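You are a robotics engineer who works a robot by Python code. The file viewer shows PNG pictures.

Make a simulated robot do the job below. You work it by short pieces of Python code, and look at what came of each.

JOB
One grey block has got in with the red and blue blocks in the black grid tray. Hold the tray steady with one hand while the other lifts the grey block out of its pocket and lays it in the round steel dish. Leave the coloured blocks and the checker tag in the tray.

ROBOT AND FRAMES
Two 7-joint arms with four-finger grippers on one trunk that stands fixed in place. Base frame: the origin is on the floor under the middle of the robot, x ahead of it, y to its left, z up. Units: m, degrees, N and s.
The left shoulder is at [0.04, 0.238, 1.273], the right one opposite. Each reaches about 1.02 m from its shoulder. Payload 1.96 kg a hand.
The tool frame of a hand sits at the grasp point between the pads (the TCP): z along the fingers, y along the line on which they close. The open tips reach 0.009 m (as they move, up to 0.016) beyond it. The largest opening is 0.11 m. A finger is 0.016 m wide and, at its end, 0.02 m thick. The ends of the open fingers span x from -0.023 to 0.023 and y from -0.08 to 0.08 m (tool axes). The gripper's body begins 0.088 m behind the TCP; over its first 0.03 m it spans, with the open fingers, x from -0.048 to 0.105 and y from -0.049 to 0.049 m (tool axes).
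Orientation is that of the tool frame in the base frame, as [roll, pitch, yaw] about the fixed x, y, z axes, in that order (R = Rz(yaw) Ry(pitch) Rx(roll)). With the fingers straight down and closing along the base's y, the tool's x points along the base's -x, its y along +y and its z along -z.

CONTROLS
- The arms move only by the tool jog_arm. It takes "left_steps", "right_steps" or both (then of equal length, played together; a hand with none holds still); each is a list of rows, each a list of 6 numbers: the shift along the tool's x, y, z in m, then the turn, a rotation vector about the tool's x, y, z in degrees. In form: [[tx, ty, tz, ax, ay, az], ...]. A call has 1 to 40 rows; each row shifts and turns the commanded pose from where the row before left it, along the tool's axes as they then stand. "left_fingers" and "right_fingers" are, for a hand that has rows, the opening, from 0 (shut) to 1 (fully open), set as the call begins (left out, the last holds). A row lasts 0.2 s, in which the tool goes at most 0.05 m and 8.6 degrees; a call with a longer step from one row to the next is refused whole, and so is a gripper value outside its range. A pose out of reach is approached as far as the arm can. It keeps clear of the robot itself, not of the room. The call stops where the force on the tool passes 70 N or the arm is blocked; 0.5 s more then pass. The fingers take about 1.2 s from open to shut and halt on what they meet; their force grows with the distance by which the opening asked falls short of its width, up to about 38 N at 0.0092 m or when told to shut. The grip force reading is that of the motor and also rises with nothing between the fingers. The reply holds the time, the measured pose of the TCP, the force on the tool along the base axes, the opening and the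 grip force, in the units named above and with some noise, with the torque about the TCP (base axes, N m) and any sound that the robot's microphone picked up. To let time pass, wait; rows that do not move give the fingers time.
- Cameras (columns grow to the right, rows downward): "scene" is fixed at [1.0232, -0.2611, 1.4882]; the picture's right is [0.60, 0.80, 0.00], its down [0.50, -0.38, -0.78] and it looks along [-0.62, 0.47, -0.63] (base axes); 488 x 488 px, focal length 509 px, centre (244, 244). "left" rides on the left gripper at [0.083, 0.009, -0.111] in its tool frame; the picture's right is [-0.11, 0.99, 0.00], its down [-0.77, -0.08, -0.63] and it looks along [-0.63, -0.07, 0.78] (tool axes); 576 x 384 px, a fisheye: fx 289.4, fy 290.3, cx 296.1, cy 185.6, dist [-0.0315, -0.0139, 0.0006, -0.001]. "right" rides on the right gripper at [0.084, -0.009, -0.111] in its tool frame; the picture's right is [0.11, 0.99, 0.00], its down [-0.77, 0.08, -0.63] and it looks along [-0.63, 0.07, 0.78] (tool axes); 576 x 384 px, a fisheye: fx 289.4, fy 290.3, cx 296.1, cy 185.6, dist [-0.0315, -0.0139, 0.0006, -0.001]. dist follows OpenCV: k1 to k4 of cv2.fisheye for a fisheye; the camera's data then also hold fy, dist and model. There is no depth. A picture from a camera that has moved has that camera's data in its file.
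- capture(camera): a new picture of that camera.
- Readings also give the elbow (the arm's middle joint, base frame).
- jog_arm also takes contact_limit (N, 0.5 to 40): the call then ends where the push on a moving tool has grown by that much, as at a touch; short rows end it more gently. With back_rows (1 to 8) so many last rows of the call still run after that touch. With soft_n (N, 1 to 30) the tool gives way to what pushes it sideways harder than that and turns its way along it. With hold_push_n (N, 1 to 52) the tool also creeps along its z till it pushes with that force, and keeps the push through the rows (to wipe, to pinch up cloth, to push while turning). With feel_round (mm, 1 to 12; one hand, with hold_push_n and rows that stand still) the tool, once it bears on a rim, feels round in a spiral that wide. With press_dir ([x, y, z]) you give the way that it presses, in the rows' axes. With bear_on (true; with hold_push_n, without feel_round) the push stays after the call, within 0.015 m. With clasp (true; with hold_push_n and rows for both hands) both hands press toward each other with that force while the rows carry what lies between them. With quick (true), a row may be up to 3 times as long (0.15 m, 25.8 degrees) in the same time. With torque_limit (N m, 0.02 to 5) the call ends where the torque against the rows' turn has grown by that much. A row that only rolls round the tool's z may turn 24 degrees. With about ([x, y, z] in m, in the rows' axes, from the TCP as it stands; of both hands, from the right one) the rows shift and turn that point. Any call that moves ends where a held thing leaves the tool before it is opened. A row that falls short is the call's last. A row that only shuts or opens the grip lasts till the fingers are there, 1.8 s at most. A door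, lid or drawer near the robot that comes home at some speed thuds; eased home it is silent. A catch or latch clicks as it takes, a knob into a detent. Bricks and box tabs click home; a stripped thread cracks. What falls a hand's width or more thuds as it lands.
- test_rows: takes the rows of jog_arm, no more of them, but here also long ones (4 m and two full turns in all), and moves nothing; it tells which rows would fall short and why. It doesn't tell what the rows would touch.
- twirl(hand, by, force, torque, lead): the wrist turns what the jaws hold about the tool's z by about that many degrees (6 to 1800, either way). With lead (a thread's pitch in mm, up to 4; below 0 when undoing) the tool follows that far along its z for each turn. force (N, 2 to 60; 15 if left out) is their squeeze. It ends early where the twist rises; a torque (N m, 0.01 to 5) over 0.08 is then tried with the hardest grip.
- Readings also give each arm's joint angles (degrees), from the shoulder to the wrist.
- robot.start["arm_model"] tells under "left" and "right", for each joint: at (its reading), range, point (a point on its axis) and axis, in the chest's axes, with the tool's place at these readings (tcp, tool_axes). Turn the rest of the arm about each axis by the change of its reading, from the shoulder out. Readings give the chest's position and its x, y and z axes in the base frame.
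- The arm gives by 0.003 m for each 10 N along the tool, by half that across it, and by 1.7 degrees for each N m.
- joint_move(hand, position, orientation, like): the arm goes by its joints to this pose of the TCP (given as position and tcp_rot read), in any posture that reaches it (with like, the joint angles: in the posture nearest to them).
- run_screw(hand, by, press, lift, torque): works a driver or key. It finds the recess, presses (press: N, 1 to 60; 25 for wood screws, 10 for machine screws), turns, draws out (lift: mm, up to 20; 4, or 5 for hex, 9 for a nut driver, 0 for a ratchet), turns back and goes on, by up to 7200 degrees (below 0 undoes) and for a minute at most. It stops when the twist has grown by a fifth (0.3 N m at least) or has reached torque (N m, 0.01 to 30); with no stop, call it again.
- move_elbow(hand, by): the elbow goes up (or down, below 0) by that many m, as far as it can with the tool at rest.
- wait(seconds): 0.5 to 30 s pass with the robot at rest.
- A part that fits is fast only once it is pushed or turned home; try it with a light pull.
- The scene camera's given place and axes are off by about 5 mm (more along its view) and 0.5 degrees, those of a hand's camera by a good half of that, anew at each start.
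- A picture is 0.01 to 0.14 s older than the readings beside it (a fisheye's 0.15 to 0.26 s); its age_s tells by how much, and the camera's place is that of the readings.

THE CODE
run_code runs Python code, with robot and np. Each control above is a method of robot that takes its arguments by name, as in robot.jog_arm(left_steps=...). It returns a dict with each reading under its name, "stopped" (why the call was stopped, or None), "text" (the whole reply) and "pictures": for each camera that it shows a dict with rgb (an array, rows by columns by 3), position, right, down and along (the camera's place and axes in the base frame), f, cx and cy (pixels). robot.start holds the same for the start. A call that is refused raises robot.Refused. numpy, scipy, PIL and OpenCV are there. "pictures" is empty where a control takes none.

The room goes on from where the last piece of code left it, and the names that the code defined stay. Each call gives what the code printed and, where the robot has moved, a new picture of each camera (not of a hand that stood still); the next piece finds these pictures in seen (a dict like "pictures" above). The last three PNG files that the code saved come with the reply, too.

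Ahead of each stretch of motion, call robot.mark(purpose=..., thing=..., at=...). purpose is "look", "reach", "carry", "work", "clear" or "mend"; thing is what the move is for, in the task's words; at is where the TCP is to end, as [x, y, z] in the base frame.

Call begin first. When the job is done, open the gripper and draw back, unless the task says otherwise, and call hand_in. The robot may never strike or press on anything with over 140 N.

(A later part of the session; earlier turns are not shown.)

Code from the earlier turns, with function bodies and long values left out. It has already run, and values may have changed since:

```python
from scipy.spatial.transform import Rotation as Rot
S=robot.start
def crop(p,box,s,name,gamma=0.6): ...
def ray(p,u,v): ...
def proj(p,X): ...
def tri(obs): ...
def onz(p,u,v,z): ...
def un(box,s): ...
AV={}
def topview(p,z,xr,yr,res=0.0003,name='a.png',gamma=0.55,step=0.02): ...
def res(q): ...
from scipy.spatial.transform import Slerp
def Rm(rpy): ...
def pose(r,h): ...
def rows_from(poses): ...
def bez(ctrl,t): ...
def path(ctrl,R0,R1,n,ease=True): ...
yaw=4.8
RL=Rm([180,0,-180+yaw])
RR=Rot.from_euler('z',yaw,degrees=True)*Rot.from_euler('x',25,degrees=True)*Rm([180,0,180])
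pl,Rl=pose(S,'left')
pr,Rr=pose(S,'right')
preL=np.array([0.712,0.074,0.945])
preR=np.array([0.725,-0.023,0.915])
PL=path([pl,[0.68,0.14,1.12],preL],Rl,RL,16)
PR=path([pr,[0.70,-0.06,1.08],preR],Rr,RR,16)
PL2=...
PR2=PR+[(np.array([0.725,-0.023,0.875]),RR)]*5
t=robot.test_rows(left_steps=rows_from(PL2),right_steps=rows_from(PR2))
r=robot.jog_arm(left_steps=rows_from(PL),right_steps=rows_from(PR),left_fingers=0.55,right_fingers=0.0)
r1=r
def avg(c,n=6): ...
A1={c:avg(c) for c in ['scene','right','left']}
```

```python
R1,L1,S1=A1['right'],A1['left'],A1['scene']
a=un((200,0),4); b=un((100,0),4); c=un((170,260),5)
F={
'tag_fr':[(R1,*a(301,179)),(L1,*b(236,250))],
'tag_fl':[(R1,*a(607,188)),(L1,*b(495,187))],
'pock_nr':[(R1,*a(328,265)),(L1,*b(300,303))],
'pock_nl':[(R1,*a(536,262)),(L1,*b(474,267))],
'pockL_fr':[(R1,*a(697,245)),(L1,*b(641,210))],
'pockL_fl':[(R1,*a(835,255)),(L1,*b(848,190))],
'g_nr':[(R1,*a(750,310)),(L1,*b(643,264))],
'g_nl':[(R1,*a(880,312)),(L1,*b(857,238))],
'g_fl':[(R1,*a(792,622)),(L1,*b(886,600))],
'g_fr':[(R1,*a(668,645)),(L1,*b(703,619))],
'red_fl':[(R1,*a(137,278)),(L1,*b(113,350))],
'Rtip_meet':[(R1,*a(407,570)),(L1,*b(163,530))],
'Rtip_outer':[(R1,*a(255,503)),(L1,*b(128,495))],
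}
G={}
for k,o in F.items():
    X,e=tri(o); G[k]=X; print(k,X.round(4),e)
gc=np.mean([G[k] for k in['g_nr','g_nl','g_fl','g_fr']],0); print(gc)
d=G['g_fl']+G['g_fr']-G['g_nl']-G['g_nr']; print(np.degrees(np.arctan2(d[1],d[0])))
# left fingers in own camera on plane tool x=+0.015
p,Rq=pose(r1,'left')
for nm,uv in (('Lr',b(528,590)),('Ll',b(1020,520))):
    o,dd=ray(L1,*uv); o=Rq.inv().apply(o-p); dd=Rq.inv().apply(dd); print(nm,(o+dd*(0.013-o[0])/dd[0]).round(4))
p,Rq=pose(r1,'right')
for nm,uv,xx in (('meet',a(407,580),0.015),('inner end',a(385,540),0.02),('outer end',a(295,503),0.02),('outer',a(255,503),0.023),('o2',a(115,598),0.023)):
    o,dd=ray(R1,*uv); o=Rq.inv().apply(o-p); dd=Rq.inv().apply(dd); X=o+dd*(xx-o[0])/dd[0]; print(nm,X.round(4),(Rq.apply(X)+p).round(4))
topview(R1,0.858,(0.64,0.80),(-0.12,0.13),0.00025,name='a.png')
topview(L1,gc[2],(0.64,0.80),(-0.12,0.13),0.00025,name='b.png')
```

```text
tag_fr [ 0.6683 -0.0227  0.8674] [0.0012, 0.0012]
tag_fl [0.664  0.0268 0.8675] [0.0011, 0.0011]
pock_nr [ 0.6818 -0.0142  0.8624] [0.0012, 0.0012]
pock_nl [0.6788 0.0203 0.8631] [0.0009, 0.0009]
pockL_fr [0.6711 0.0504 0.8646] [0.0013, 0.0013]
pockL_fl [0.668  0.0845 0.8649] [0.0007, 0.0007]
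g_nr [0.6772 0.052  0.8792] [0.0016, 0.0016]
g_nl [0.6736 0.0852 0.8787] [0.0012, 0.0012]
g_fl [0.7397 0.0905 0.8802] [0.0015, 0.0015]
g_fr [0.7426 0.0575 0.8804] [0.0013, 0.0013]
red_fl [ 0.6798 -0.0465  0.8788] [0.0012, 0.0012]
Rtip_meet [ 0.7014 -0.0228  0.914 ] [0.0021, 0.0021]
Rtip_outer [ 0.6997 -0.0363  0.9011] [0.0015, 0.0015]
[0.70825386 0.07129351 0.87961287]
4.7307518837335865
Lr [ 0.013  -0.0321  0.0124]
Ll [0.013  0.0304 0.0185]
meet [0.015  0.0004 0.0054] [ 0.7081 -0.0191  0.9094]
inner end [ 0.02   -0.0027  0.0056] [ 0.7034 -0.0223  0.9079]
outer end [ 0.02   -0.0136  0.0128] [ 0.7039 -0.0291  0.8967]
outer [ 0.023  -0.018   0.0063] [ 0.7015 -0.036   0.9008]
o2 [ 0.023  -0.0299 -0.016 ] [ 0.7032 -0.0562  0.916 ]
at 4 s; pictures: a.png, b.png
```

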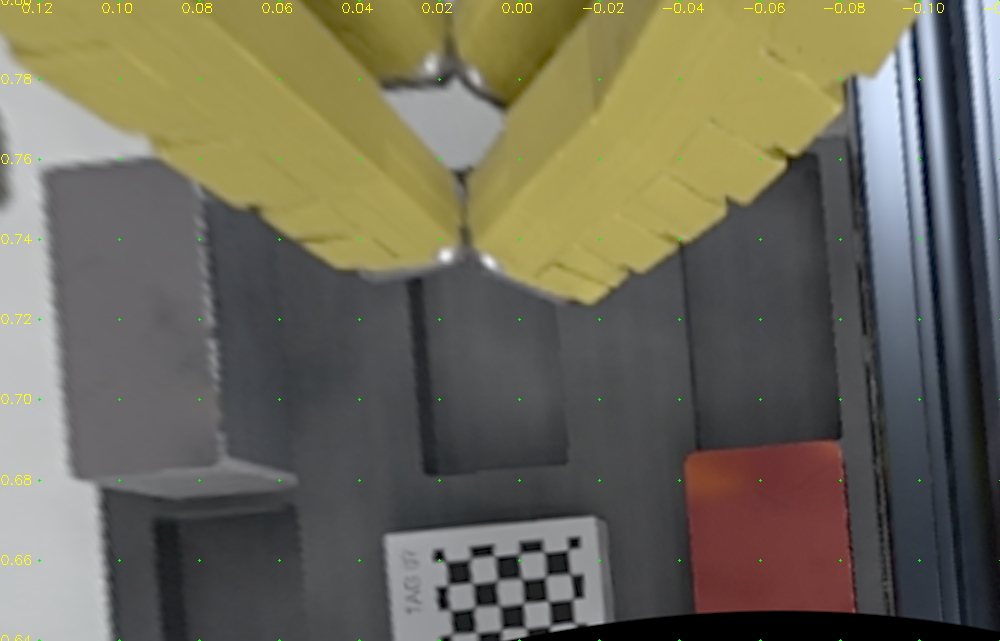

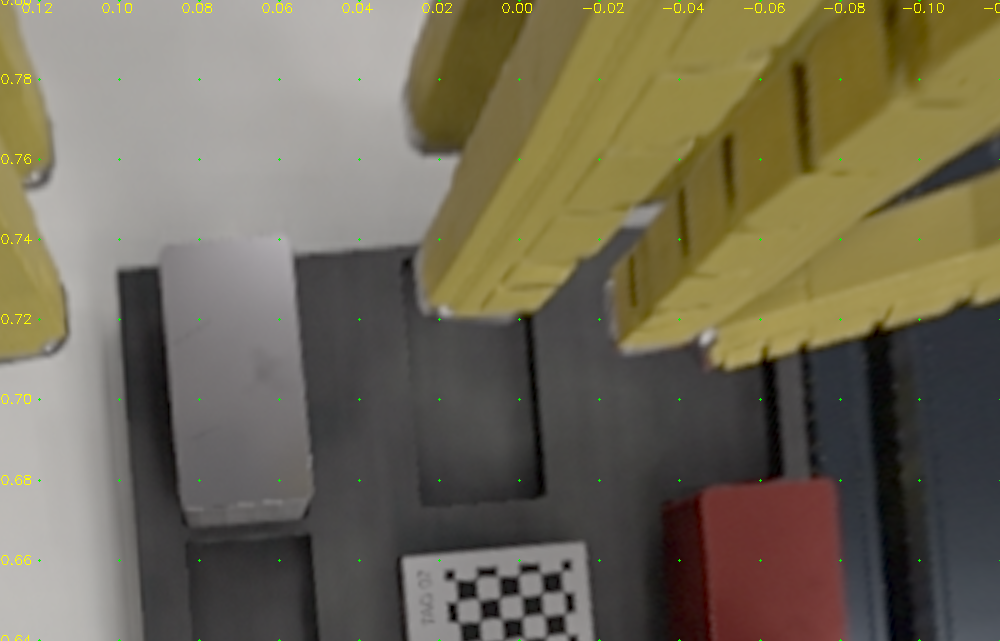

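```python
def line(R,d,n):
    v=R.inv().apply(np.array(d,float))/n
    return [[*map(float,v),0,0,0] for _ in range(n)]
rows=line(RR,[-0.001,0,-0.028],6)+line(RR,[0,0,-0.018],9)
print(robot.test_rows(right_steps=rows)['text'])
robot.mark(purpose="reach",thing="black grid tray",at=[0.722,-0.021,0.878])
r=robot.jog_arm(right_steps=rows,contact_limit=3)
print(r['stopped']);print(r['text'])
```

```text
every row is in reach
stopped in row 14 (right hand): the force on the tool changed by as much as was asked; the commanded pose now lies on the row's line, as far along as the tool got
clock: 7.0
left_position: [0.7128, 0.074, 0.9451]
left_tcp_rot: [-179.8, -0.3, -175.4]
left_contact_force: [0.0, 0.2, 0.5]
left_torque: [-0.02, 0.02, -0.03]
left_grip_width: 0.0612
left_grip_force: 2.9
left_joint angles: [81.8, 14.7, -90.5, 65.1, -127.5, 101.6, -156.0]
left_elbow: [0.475, 0.3165, 1.208]
right_position: [0.7235, -0.0236, 0.8774]
right_tcp_rot: [155.0, 0.0, -175.2]
right_contact_force: [0.0, -0.3, -0.1]
right_torque: [-0.01, -0.01, -0.01]
right_grip_width: 0.0
right_grip_force: 28.8
right_joint angles: [72.2, 14.7, -84.0, 55.7, -106.2, 79.7, -171.9]
right_elbow: [0.4548, -0.3199, 1.1447]
right joints allow a turn about the tool's z of: [360.0, 0.0]
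chest position: [0.0003, -0.0011, 1.2731]
chest axes: [[1.0, -0.0001, 0.0], [0.0001, 1.0, 0.0], [0.0, 0.0, 1.0]]
stopped in row 14 (right hand): the force on the tool changed by as much as was asked; the commanded pose now lies on the row's line, as far along as the tool got
at 7 s; pictures: scene, right
```

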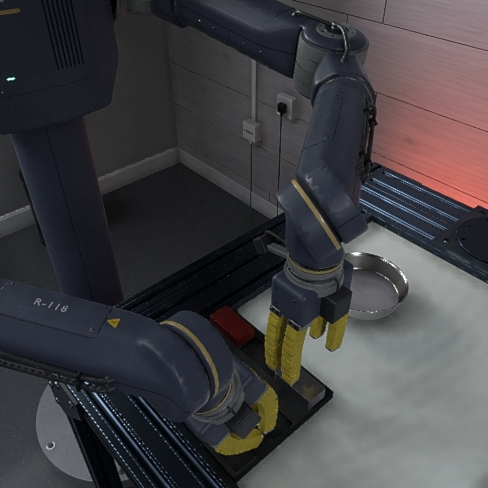

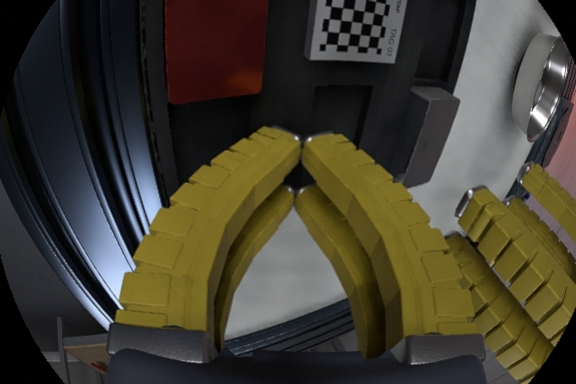

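```python
robot.mark(purpose="work",thing="black grid tray (hold it steady)",at=[0.723,-0.023,0.875])
pd=[float(x) for x in RR.inv().apply([0,0,-1])]
r=robot.jog_arm(right_steps=[[0]*6]*3,hold_push_n=10,press_dir=pd,bear_on=True)
print(r['stopped']);print(r['text'])
A2={c:avg(c,4) for c in ['scene','right','left']}
crop(A2['left'],(100,0,400,220),4,'b.png',0.55)
crop(A2['scene'],(170,260,380,480),5,'c.png',0.6)
```

```text
None
clock: 7.8
left_position: [0.7124, 0.0741, 0.9454]
left_tcp_rot: [-179.8, -0.2, -175.4]
left_contact_force: [0.0, 0.7, 1.1]
left_mean force: [0.28, 0.0, 0.12]
left_torque: [0.01, 0.01, 0.0]
left_grip_width: 0.0612
left_grip_force: 2.7
left_joint angles: [81.8, 14.7, -90.5, 65.1, -127.5, 101.6, -156.0]
left_elbow: [0.475, 0.3165, 1.208]
right_position: [0.7234, -0.0232, 0.8769]
right_tcp_rot: [155.0, -0.1, -175.3]
right_contact_force: [-3.0, 0.5, 9.4]
right_mean force: [-1.88, -0.65, 7.76]
right_still pressing with: 10
right_torque: [-0.11, 0.04, 0.01]
right_grip_width: 0.0
right_grip_force: 29.1
right_joint angles: [72.2, 14.5, -84.1, 55.5, -106.2, 79.7, -172.0]
right_elbow: [0.4548, -0.3199, 1.1447]
right joints allow a turn about the tool's z of: [360.0, 0.0]
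chest position: [-0.0001, -0.0011, 1.2731]
chest axes: [[1.0, 0.0, 0.0004], [0.0, 1.0, 0.0], [-0.0004, 0.0, 1.0]]
at 8 s; pictures: scene, b.png, c.png
```

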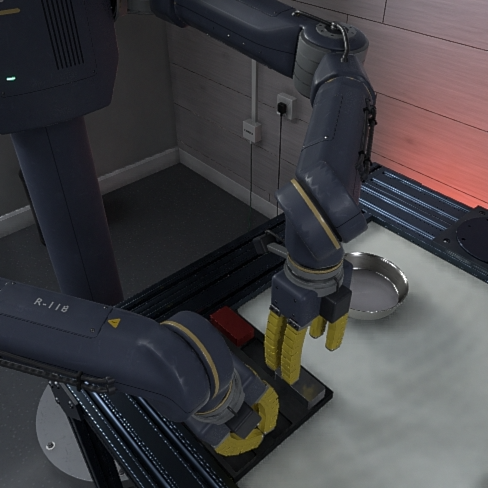

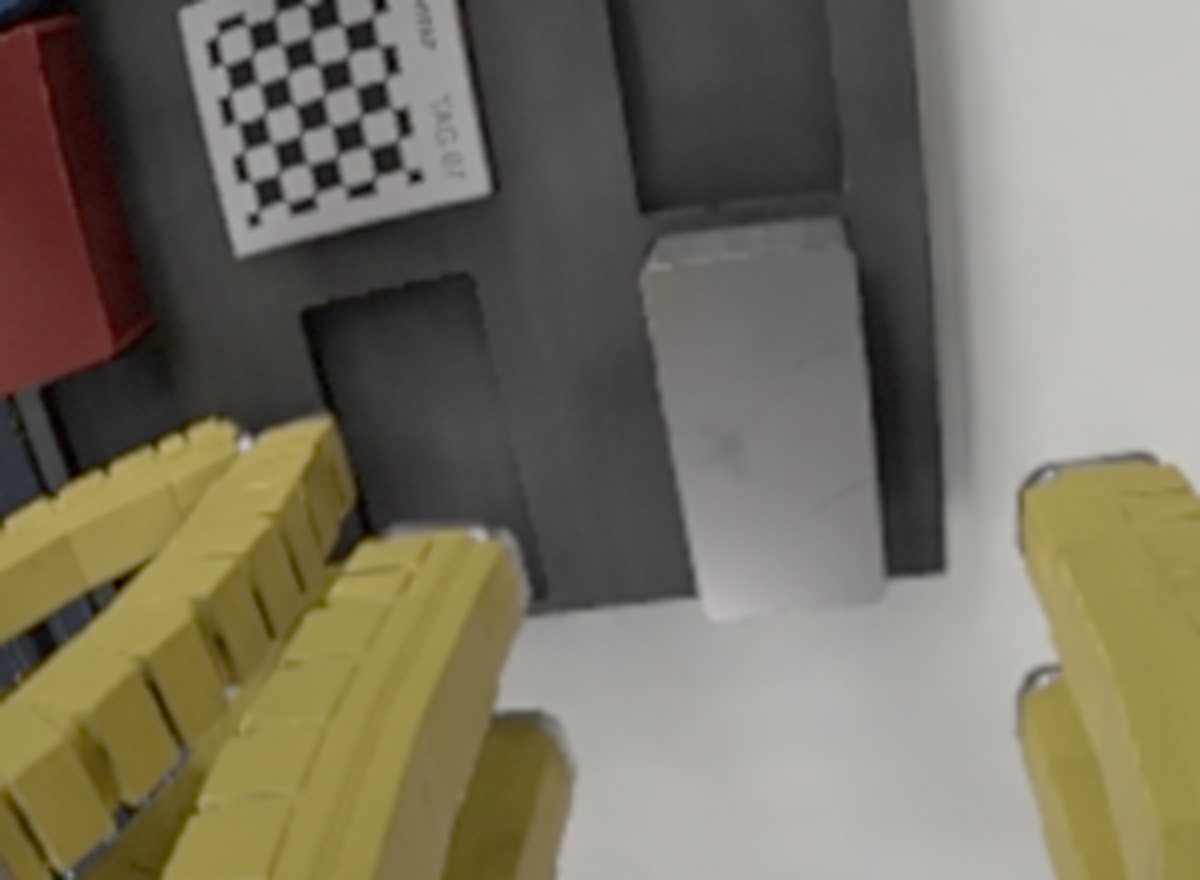

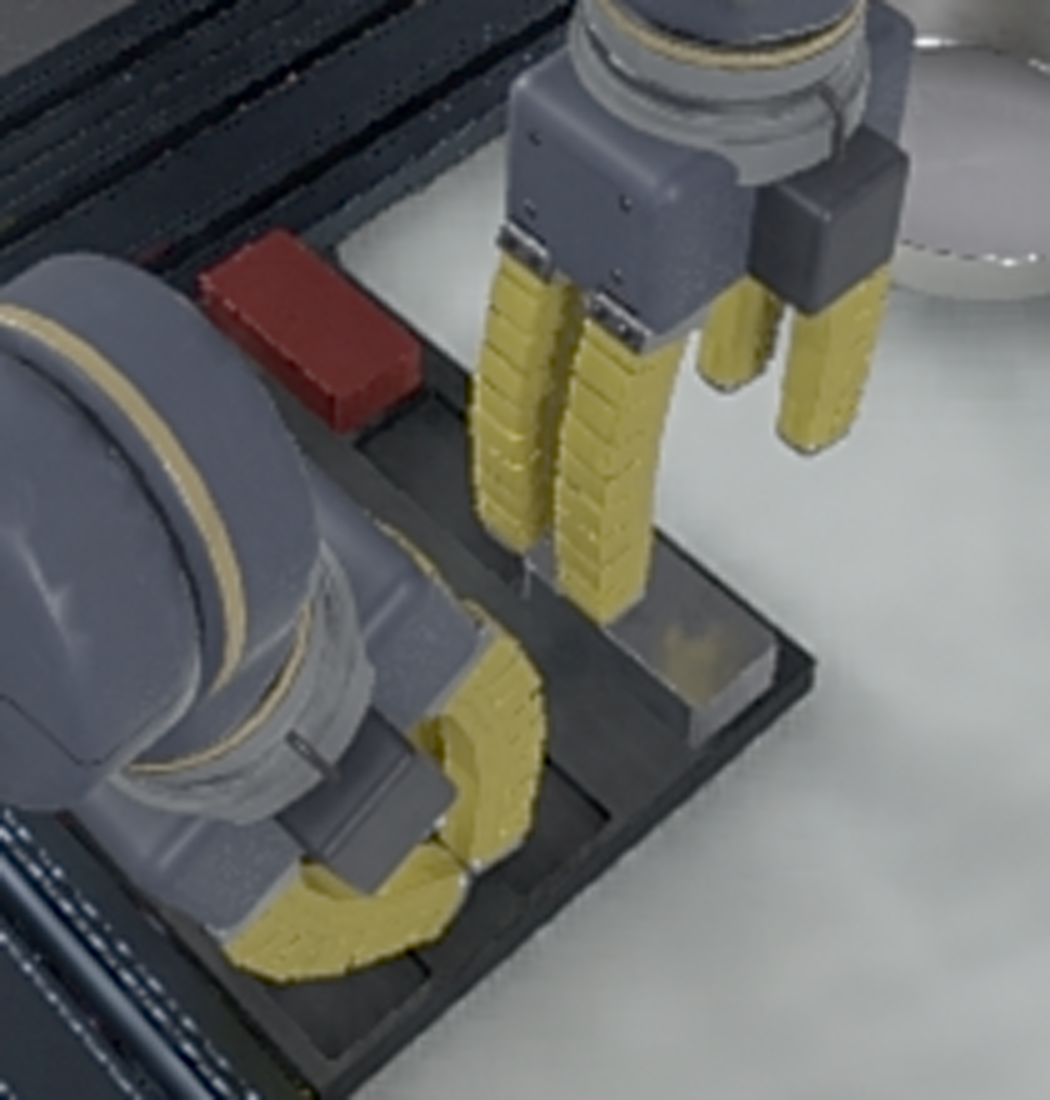

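```python
pl,Rl=pose(r,'left')
tgt=np.array([0.711,0.072,0.878])
rows=rows_from(path([pl,[0.711,0.072,0.92],tgt],RL,RL,14,ease=False))
print(robot.test_rows(left_steps=rows)['text'])
robot.mark(purpose="reach",thing="grey block",at=tgt.tolist())
r=robot.jog_arm(left_steps=rows,contact_limit=4)
print(r['stopped']);print(r['text'])
```

```text
every row is in reach
None
clock: 11.0
left_position: [0.7116, 0.0718, 0.8773]
left_tcp_rot: [-179.8, -0.3, -175.4]
left_contact_force: [-0.5, -1.0, -0.5]
left_torque: [-0.01, 0.0, 0.03]
left_grip_width: 0.0612
left_grip_force: 3.0
left_joint angles: [76.6, 13.1, -91.4, 61.1, -128.1, 95.7, -155.2]
left_elbow: [0.4671, 0.3056, 1.1702]
right_position: [0.7234, -0.0232, 0.8769]
right_tcp_rot: [155.0, 0.0, -175.3]
right_contact_force: [-2.5, -1.6, 9.7]
right_still pressing with: 10
right_torque: [-0.14, 0.09, -0.05]
right_grip_width: 0.0
right_grip_force: 29.2
right_joint angles: [72.8, 14.6, -85.7, 55.5, -104.5, 78.7, -171.7]
right_elbow: [0.4598, -0.3169, 1.1446]
left joints allow a turn about the tool's z of: [20.0, -340.0]
chest position: [-0.0002, -0.0011, 1.2731]
chest axes: [[1.0, 0.0, 0.0004], [0.0, 1.0, 0.0], [-0.0004, 0.0, 1.0]]
at 11 s; pictures: scene, left
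```

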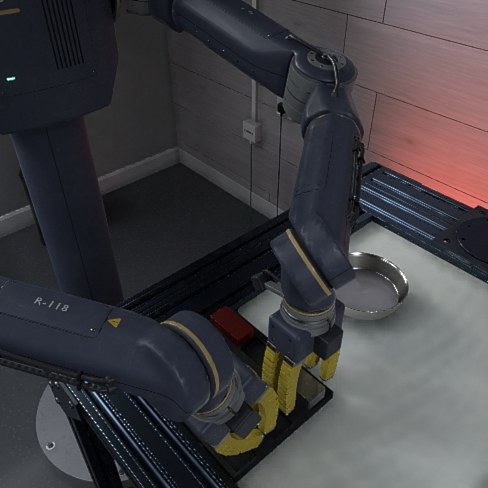

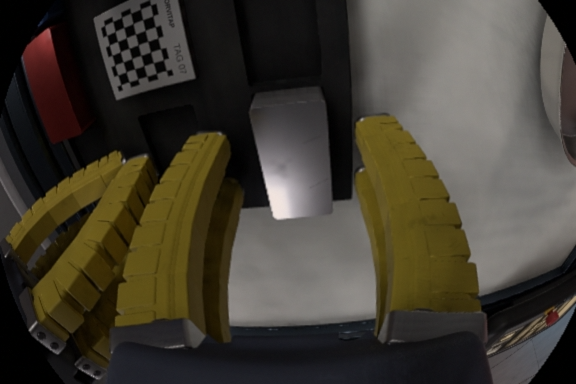

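```python
r=robot.jog_arm(left_steps=[[0]*6],left_fingers=0.18)
print(r['stopped']);print(r['text'])
A3={c:avg(c,4) for c in ['scene','right','left']}
crop(A3['right'],(330,30,576,250),4,'a.png',0.6)
```

```text
None
clock: 12.1
left_position: [0.7109, 0.0721, 0.8792]
left_tcp_rot: [-179.8, -0.2, -175.4]
left_contact_force: [-0.5, -1.5, 2.8]
left_mean force: [-0.46, 0.1, 0.7]
left_torque: [-0.04, 0.05, 0.01]
left_grip_width: 0.029
left_grip_force: 35.7
left_joint angles: [76.7, 13.1, -91.4, 61.2, -128.1, 95.7, -155.1]
left_elbow: [0.465, 0.3061, 1.1703]
right_position: [0.7234, -0.0232, 0.8769]
right_tcp_rot: [155.0, 0.0, -175.3]
right_contact_force: [-2.7, -0.8, 10.0]
right_mean force: [-2.23, -0.76, 10.56]
right_still pressing with: 10
right_torque: [-0.11, 0.03, 0.01]
right_grip_width: 0.0
right_grip_force: 29.1
right_joint angles: [72.8, 14.6, -85.7, 55.5, -104.5, 78.7, -171.8]
right_elbow: [0.4598, -0.3169, 1.1446]
left joints allow a turn about the tool's z of: [20.0, -340.0]
chest position: [-0.0012, -0.0005, 1.2741]
chest axes: [[1.0, 0.0, 0.0005], [0.0, 1.0, 0.0001], [-0.0005, -0.0001, 1.0]]
at 12 s; pictures: scene, left, a.png
```

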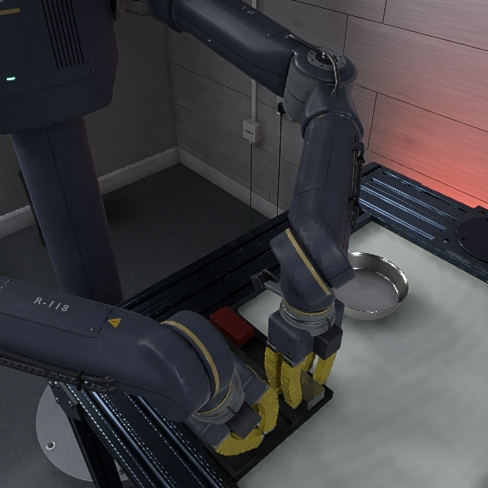

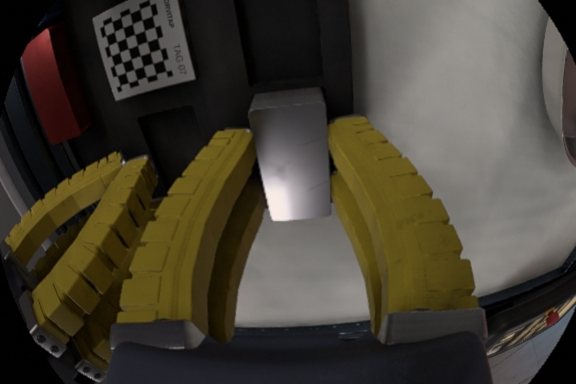

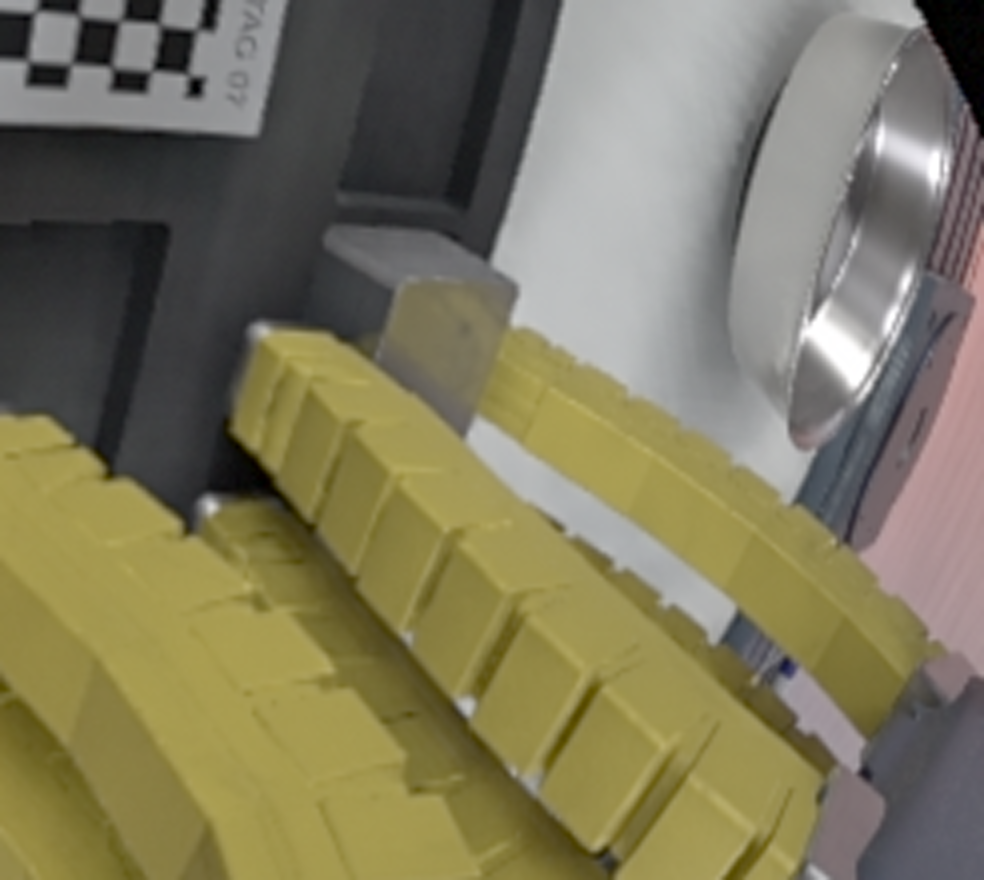

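```python
robot.mark(purpose="carry",thing="grey block",at=[0.629,0.290,0.878])
rows=[[0,0,-d,0,0,0] for d in [0.001,0.002,0.002,0.003,0.003,0.004,0.006,0.007,0.007]]
r=robot.jog_arm(left_steps=rows)
print(r['stopped']);print(r['text'])
A4={c:avg(c,4) for c in ['scene','right','left']}
crop(A4['right'],(330,30,576,250),4,'a.png',0.6)
crop(A4['scene'],(170,240,420,480),4,'c.png',0.6)
```

```text
None
clock: 14.5
left_position: [0.7101, 0.0721, 0.9122]
left_tcp_rot: [-179.8, -0.2, -175.4]
left_contact_force: [0.7, -0.3, -1.2]
left_torque: [0.03, -0.05, 0.0]
left_grip_width: 0.0289
left_grip_force: 34.3
left_joint angles: [79.7, 14.0, -91.9, 63.9, -126.9, 98.1, -154.7]
left_elbow: [0.4704, 0.3154, 1.1923]
right_position: [0.7234, -0.0232, 0.8769]
right_tcp_rot: [155.0, 0.0, -175.3]
right_contact_force: [-1.7, -1.0, 10.5]
right_still pressing with: 10
right_torque: [-0.16, 0.08, -0.04]
right_grip_width: 0.0
right_grip_force: 29.3
right_joint angles: [72.8, 14.6, -85.7, 55.5, -104.5, 78.7, -171.7]
right_elbow: [0.4598, -0.3169, 1.1446]
left joints allow a turn about the tool's z of: [20.0, -340.0]
chest position: [-0.001, -0.0004, 1.2741]
chest axes: [[1.0, 0.0, 0.0004], [0.0, 1.0, 0.0], [-0.0004, 0.0, 1.0]]
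at 14 s; pictures: scene, left, a.png, c.png
```

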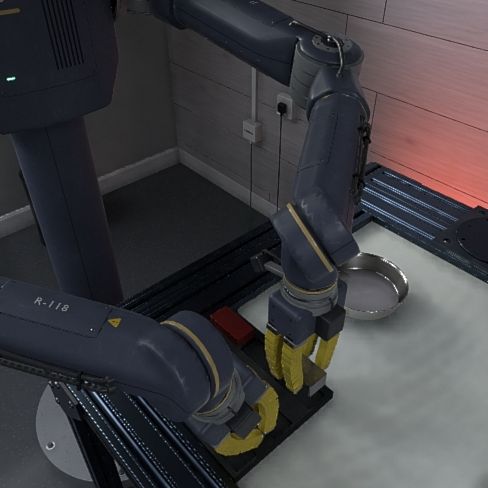

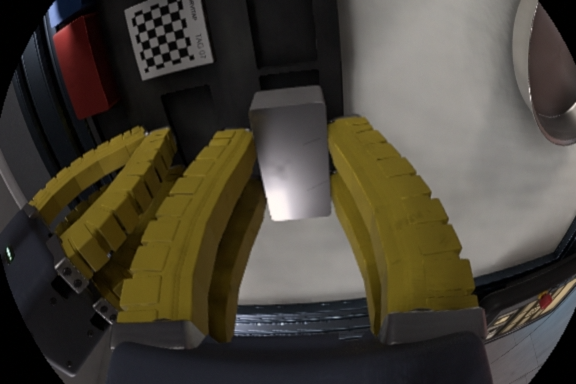

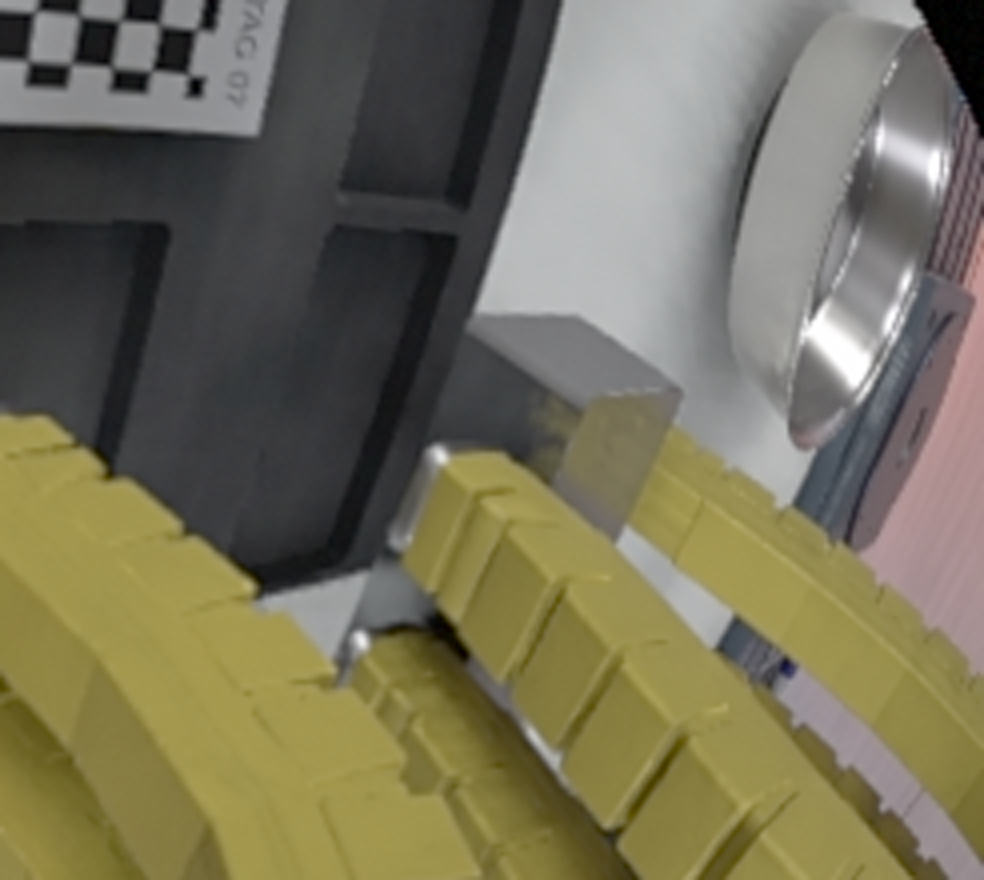

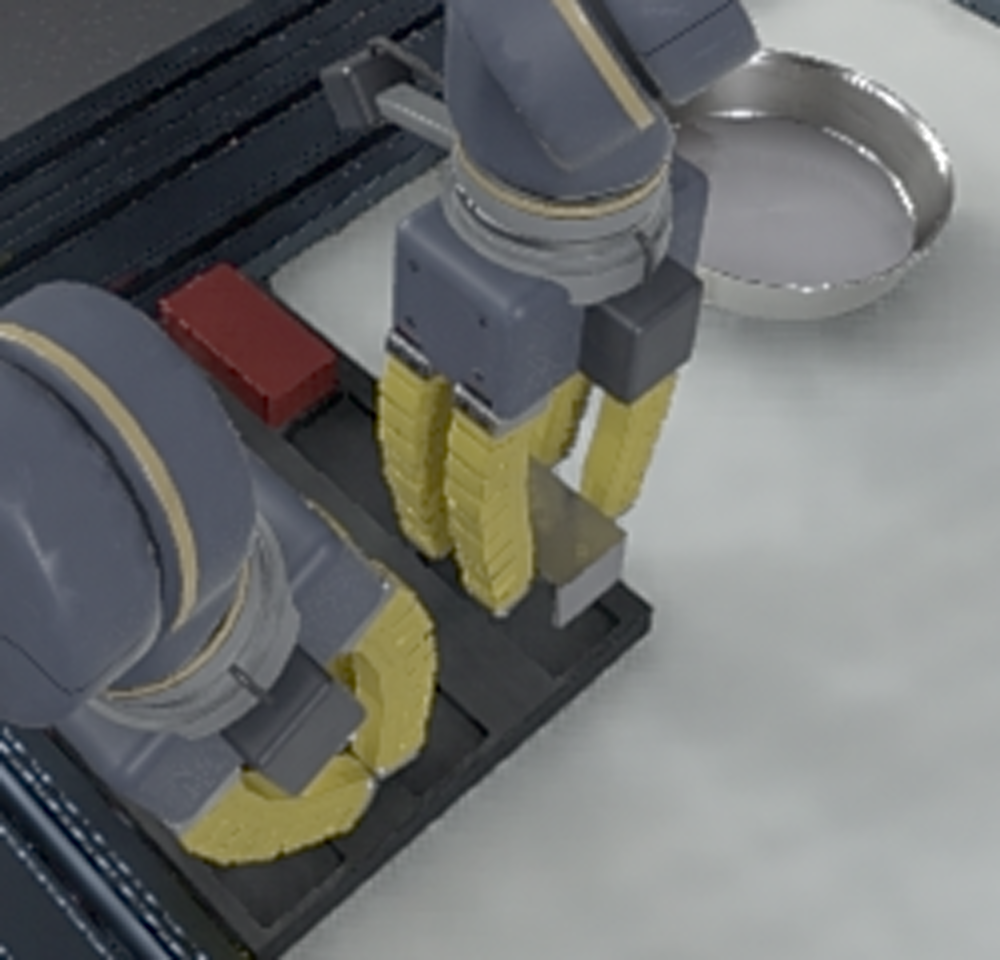

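```python
pl,Rl=pose(r,'left')
end=np.array([0.628,0.290,0.898])
PC=path([pl,[0.705,0.085,0.965],[0.628,0.290,0.995],end],RL,RL,15)
for p,_ in PC: print(p.round(3),round(np.hypot(p[0]-0.629,p[1]-0.29),3))
rows=rows_from(PC)
t=robot.test_rows(left_steps=rows)['text']; print(t)
assert all(p[2]>0.93 for p,_ in PC if 0.025<np.hypot(p[0]-0.629,p[1]-0.29)<0.13) and 'every row' in t
robot.mark(purpose="carry",thing="grey block to the round steel dish",at=[0.628,0.290,0.877])
r=robot.jog_arm(left_steps=rows)
print(r['stopped']);print(r['text'])
```

```text
[0.71  0.072 0.912] 0.233
[0.71  0.073 0.916] 0.231
[0.708 0.078 0.924] 0.226
[0.704 0.089 0.934] 0.214
[0.697 0.106 0.943] 0.196
[0.689 0.127 0.951] 0.174
[0.681 0.15  0.957] 0.149
[0.671 0.176 0.961] 0.122
[0.661 0.202 0.961] 0.094
[0.651 0.228 0.958] 0.066
[0.643 0.251 0.952] 0.041
[0.635 0.27  0.94 ] 0.021
[0.631 0.283 0.926] 0.007
[0.629 0.289 0.912] 0.002
[0.628 0.29  0.902] 0.001
[0.628 0.29  0.898] 0.001
every row is in reach
stopped in row 9 (left hand): the held thing left the tool; the commanded pose is now the measured one
clock: 16.6
left_position: [0.6542, 0.2214, 0.9592]
left_tcp_rot: [-179.7, -0.2, -175.4]
left_contact_force: [0.2, 0.4, -0.7]
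left_torque: [-0.01, 0.0, 0.0]
left_grip_width: 0.0202
left_grip_force: 4.9
left_joint angles: [82.7, 35.6, -91.2, 86.7, -126.8, 101.3, -155.3]
left_elbow: [0.4168, 0.4693, 1.2233]
right_position: [0.7235, -0.0232, 0.8769]
right_tcp_rot: [155.0, 0.0, -175.3]
right_contact_force: [-1.9, 0.5, 9.9]
right_still pressing with: 10
right_torque: [-0.12, 0.04, 0.0]
right_grip_width: 0.0
right_grip_force: 29.6
right_joint angles: [72.8, 14.6, -85.6, 55.5, -104.5, 78.7, -171.7]
right_elbow: [0.4598, -0.3169, 1.1446]
left joints allow a turn about the tool's z of: [20.0, -350.0]
chest position: [-0.001, -0.0005, 1.2741]
chest axes: [[1.0, -0.0001, 0.0004], [0.0001, 1.0, 0.0001], [-0.0004, -0.0001, 1.0]]
heard: thud
stopped in row 9 (left hand): the held thing left the tool; the commanded pose is now the measured one
at 17 s; pictures: scene, left
```

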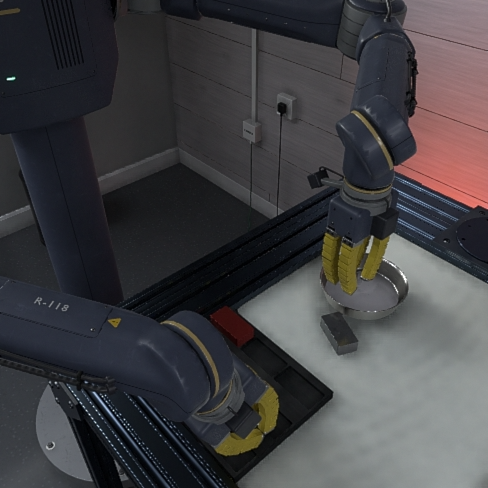

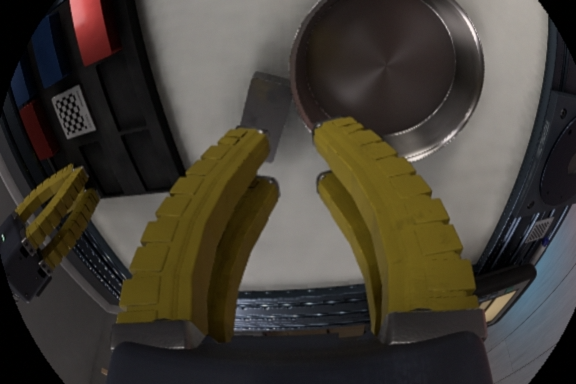

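```python
r5=r
A5={c:avg(c,8) for c in ['scene','right','left']}
crop(A5['right'],(420,0,576,170),6,'a.png',0.7)
crop(A5['left'],(210,40,360,200),7,'b.png',0.6)
crop(A5['scene'],(300,270,400,370),10,'c.png',0.7)
```

```text
at 17 s; pictures: a.png, b.png, c.png
```

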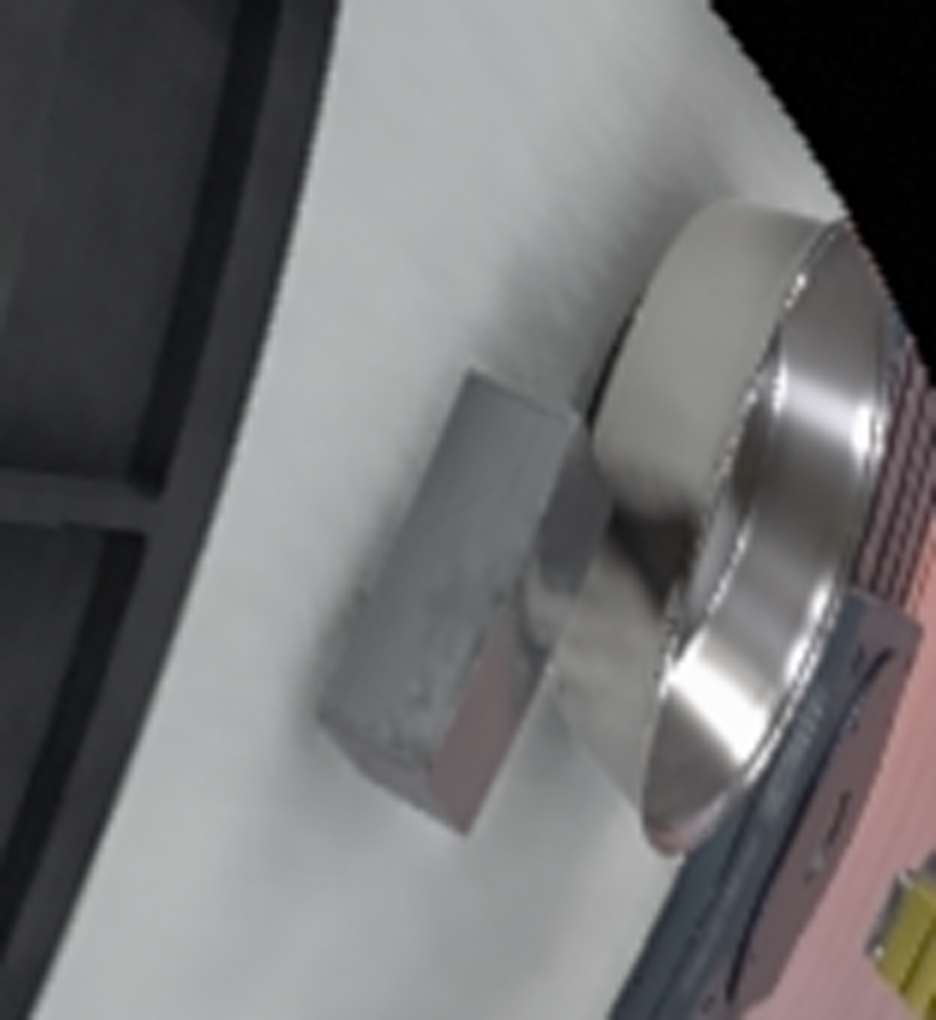

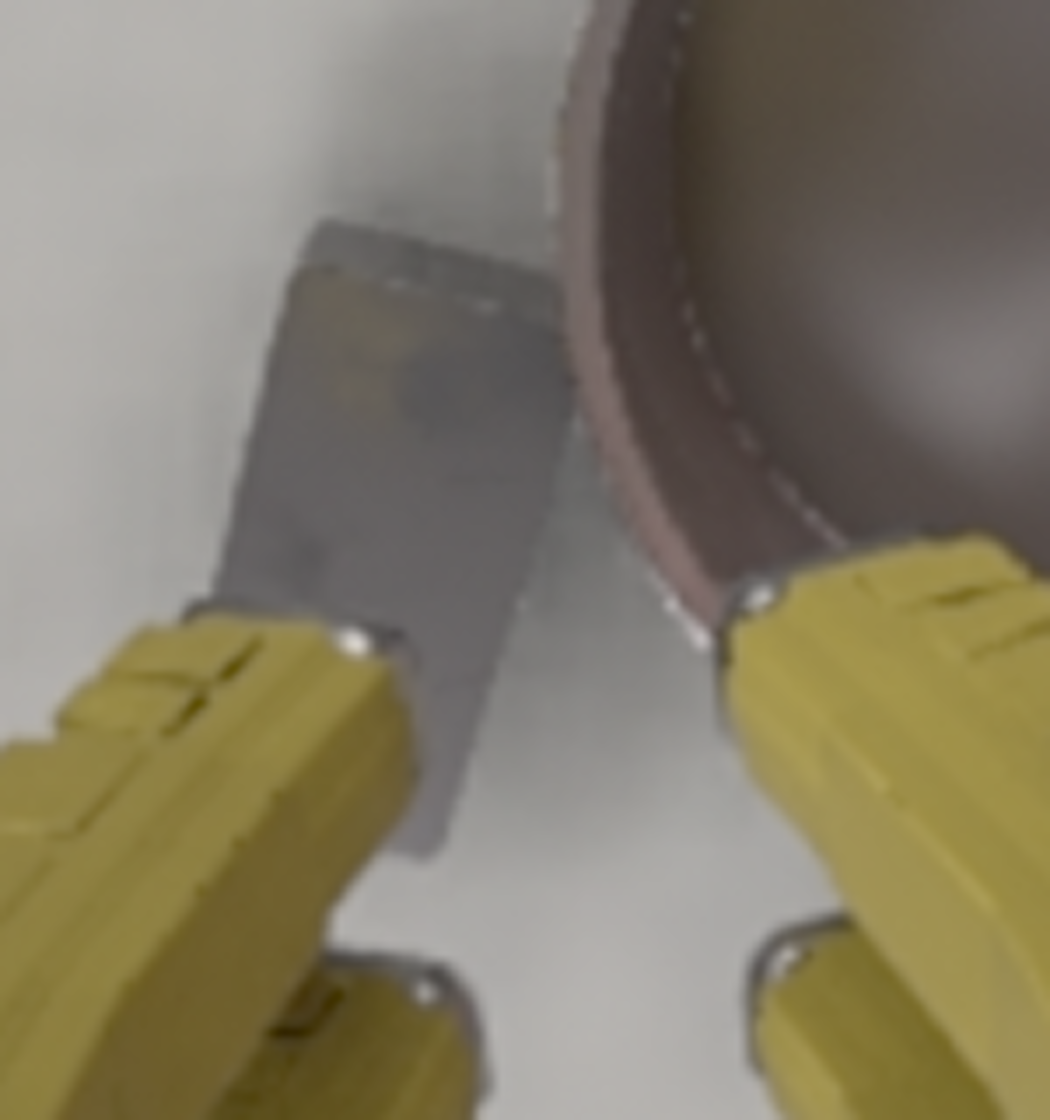

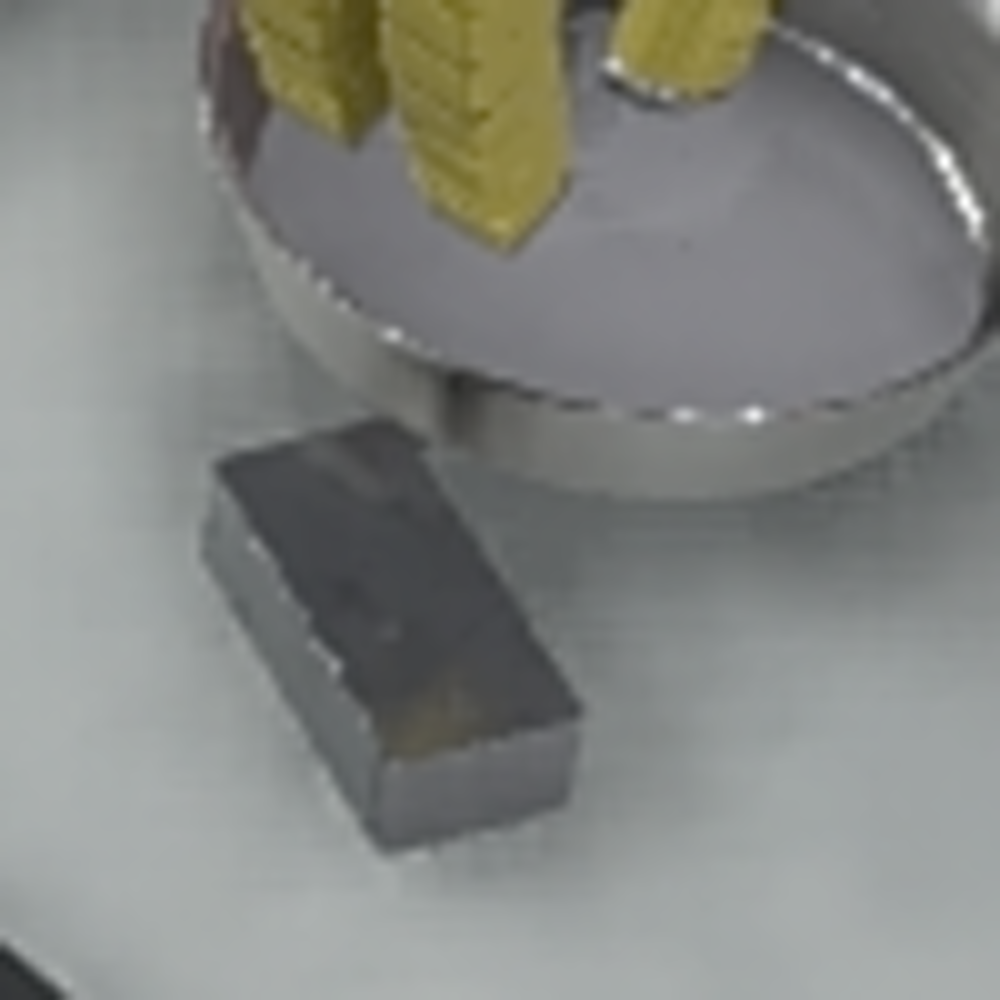

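```python
R5,L5,S5=A5['right'],A5['left'],A5['scene']
a=un((420,0),6); b=un((210,40),7); c=un((300,270),10)
F={
'nr':[(L5,*b(295,265)),(R5,*a(580,418)),(S5,*c(213,465))],
'nl':[(L5,*b(592,332)),(R5,*a(614,497)),(S5,*c(400,415))],
'fl':[(L5,*b(440,865)),(R5,*a(468,838)),(S5,*c(587,712))],
'fr':[(R5,*a(425,778)),(S5,*c(388,760))],
'nr_b':[(L5,*b(320,215)),(R5,*a(472,365)),(S5,*c(200,550))],
'fr_b':[(R5,*a(315,716)),(S5,*c(380,858))],
}
for k,o in F.items():
    X,e=tri(o); print(k,X.round(4),e, tri(o[:2])[0].round(4))
    if '_b' not in k: print('     onz', [onz(*q,0.8745)[:2].round(4) for q in o])
topview(L5,0.8745,(0.54,0.76),(0.09,0.39),0.0003,name='a.png')
topview(L5,0.885,(0.54,0.76),(0.09,0.39),0.0003,name='b.png')
# dish movement
print(np.abs(A5['scene']['rgb'][295:325,355:415]-AV['scene']['rgb'][295:325,355:415]).mean())
crop(L5,(270,0,500,180),5,'c.png',0.7)
```

```text
nr [0.6354 0.1885 0.866 ] [0.0018, 0.002, 0.0025] [0.6341 0.1886 0.8678]
     onz [array([0.631 , 0.1896]), array([0.6358, 0.1719]), array([0.6436, 0.1811])]
nl [0.6449 0.2203 0.8655] [0.0025, 0.0021, 0.0033] [0.643  0.219  0.8676]
     onz [array([0.6396, 0.219 ]), array([0.644 , 0.1999]), array([0.654 , 0.2134])]
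fl [0.7102 0.1984 0.8699] [0.0022, 0.004, 0.0037] [0.708  0.1991 0.8727]
     onz [array([0.7044, 0.1995]), array([0.7092, 0.1971]), array([0.716 , 0.1915])]
fr [0.7004 0.1636 0.873 ] [0.0031, 0.0031] [0.7004 0.1636 0.873 ]
     onz [array([0.6985, 0.1658]), array([0.7042, 0.1601])]
nr_b [0.6359 0.1883 0.8447] [0.0018, 0.0015, 0.0016] [0.6351 0.1882 0.8459]
fr_b [0.7024 0.1637 0.851 ] [0.0029, 0.0029] [0.7024 0.1637 0.851 ]
2.3079166
at 17 s; pictures: a.png, b.png, c.png
```

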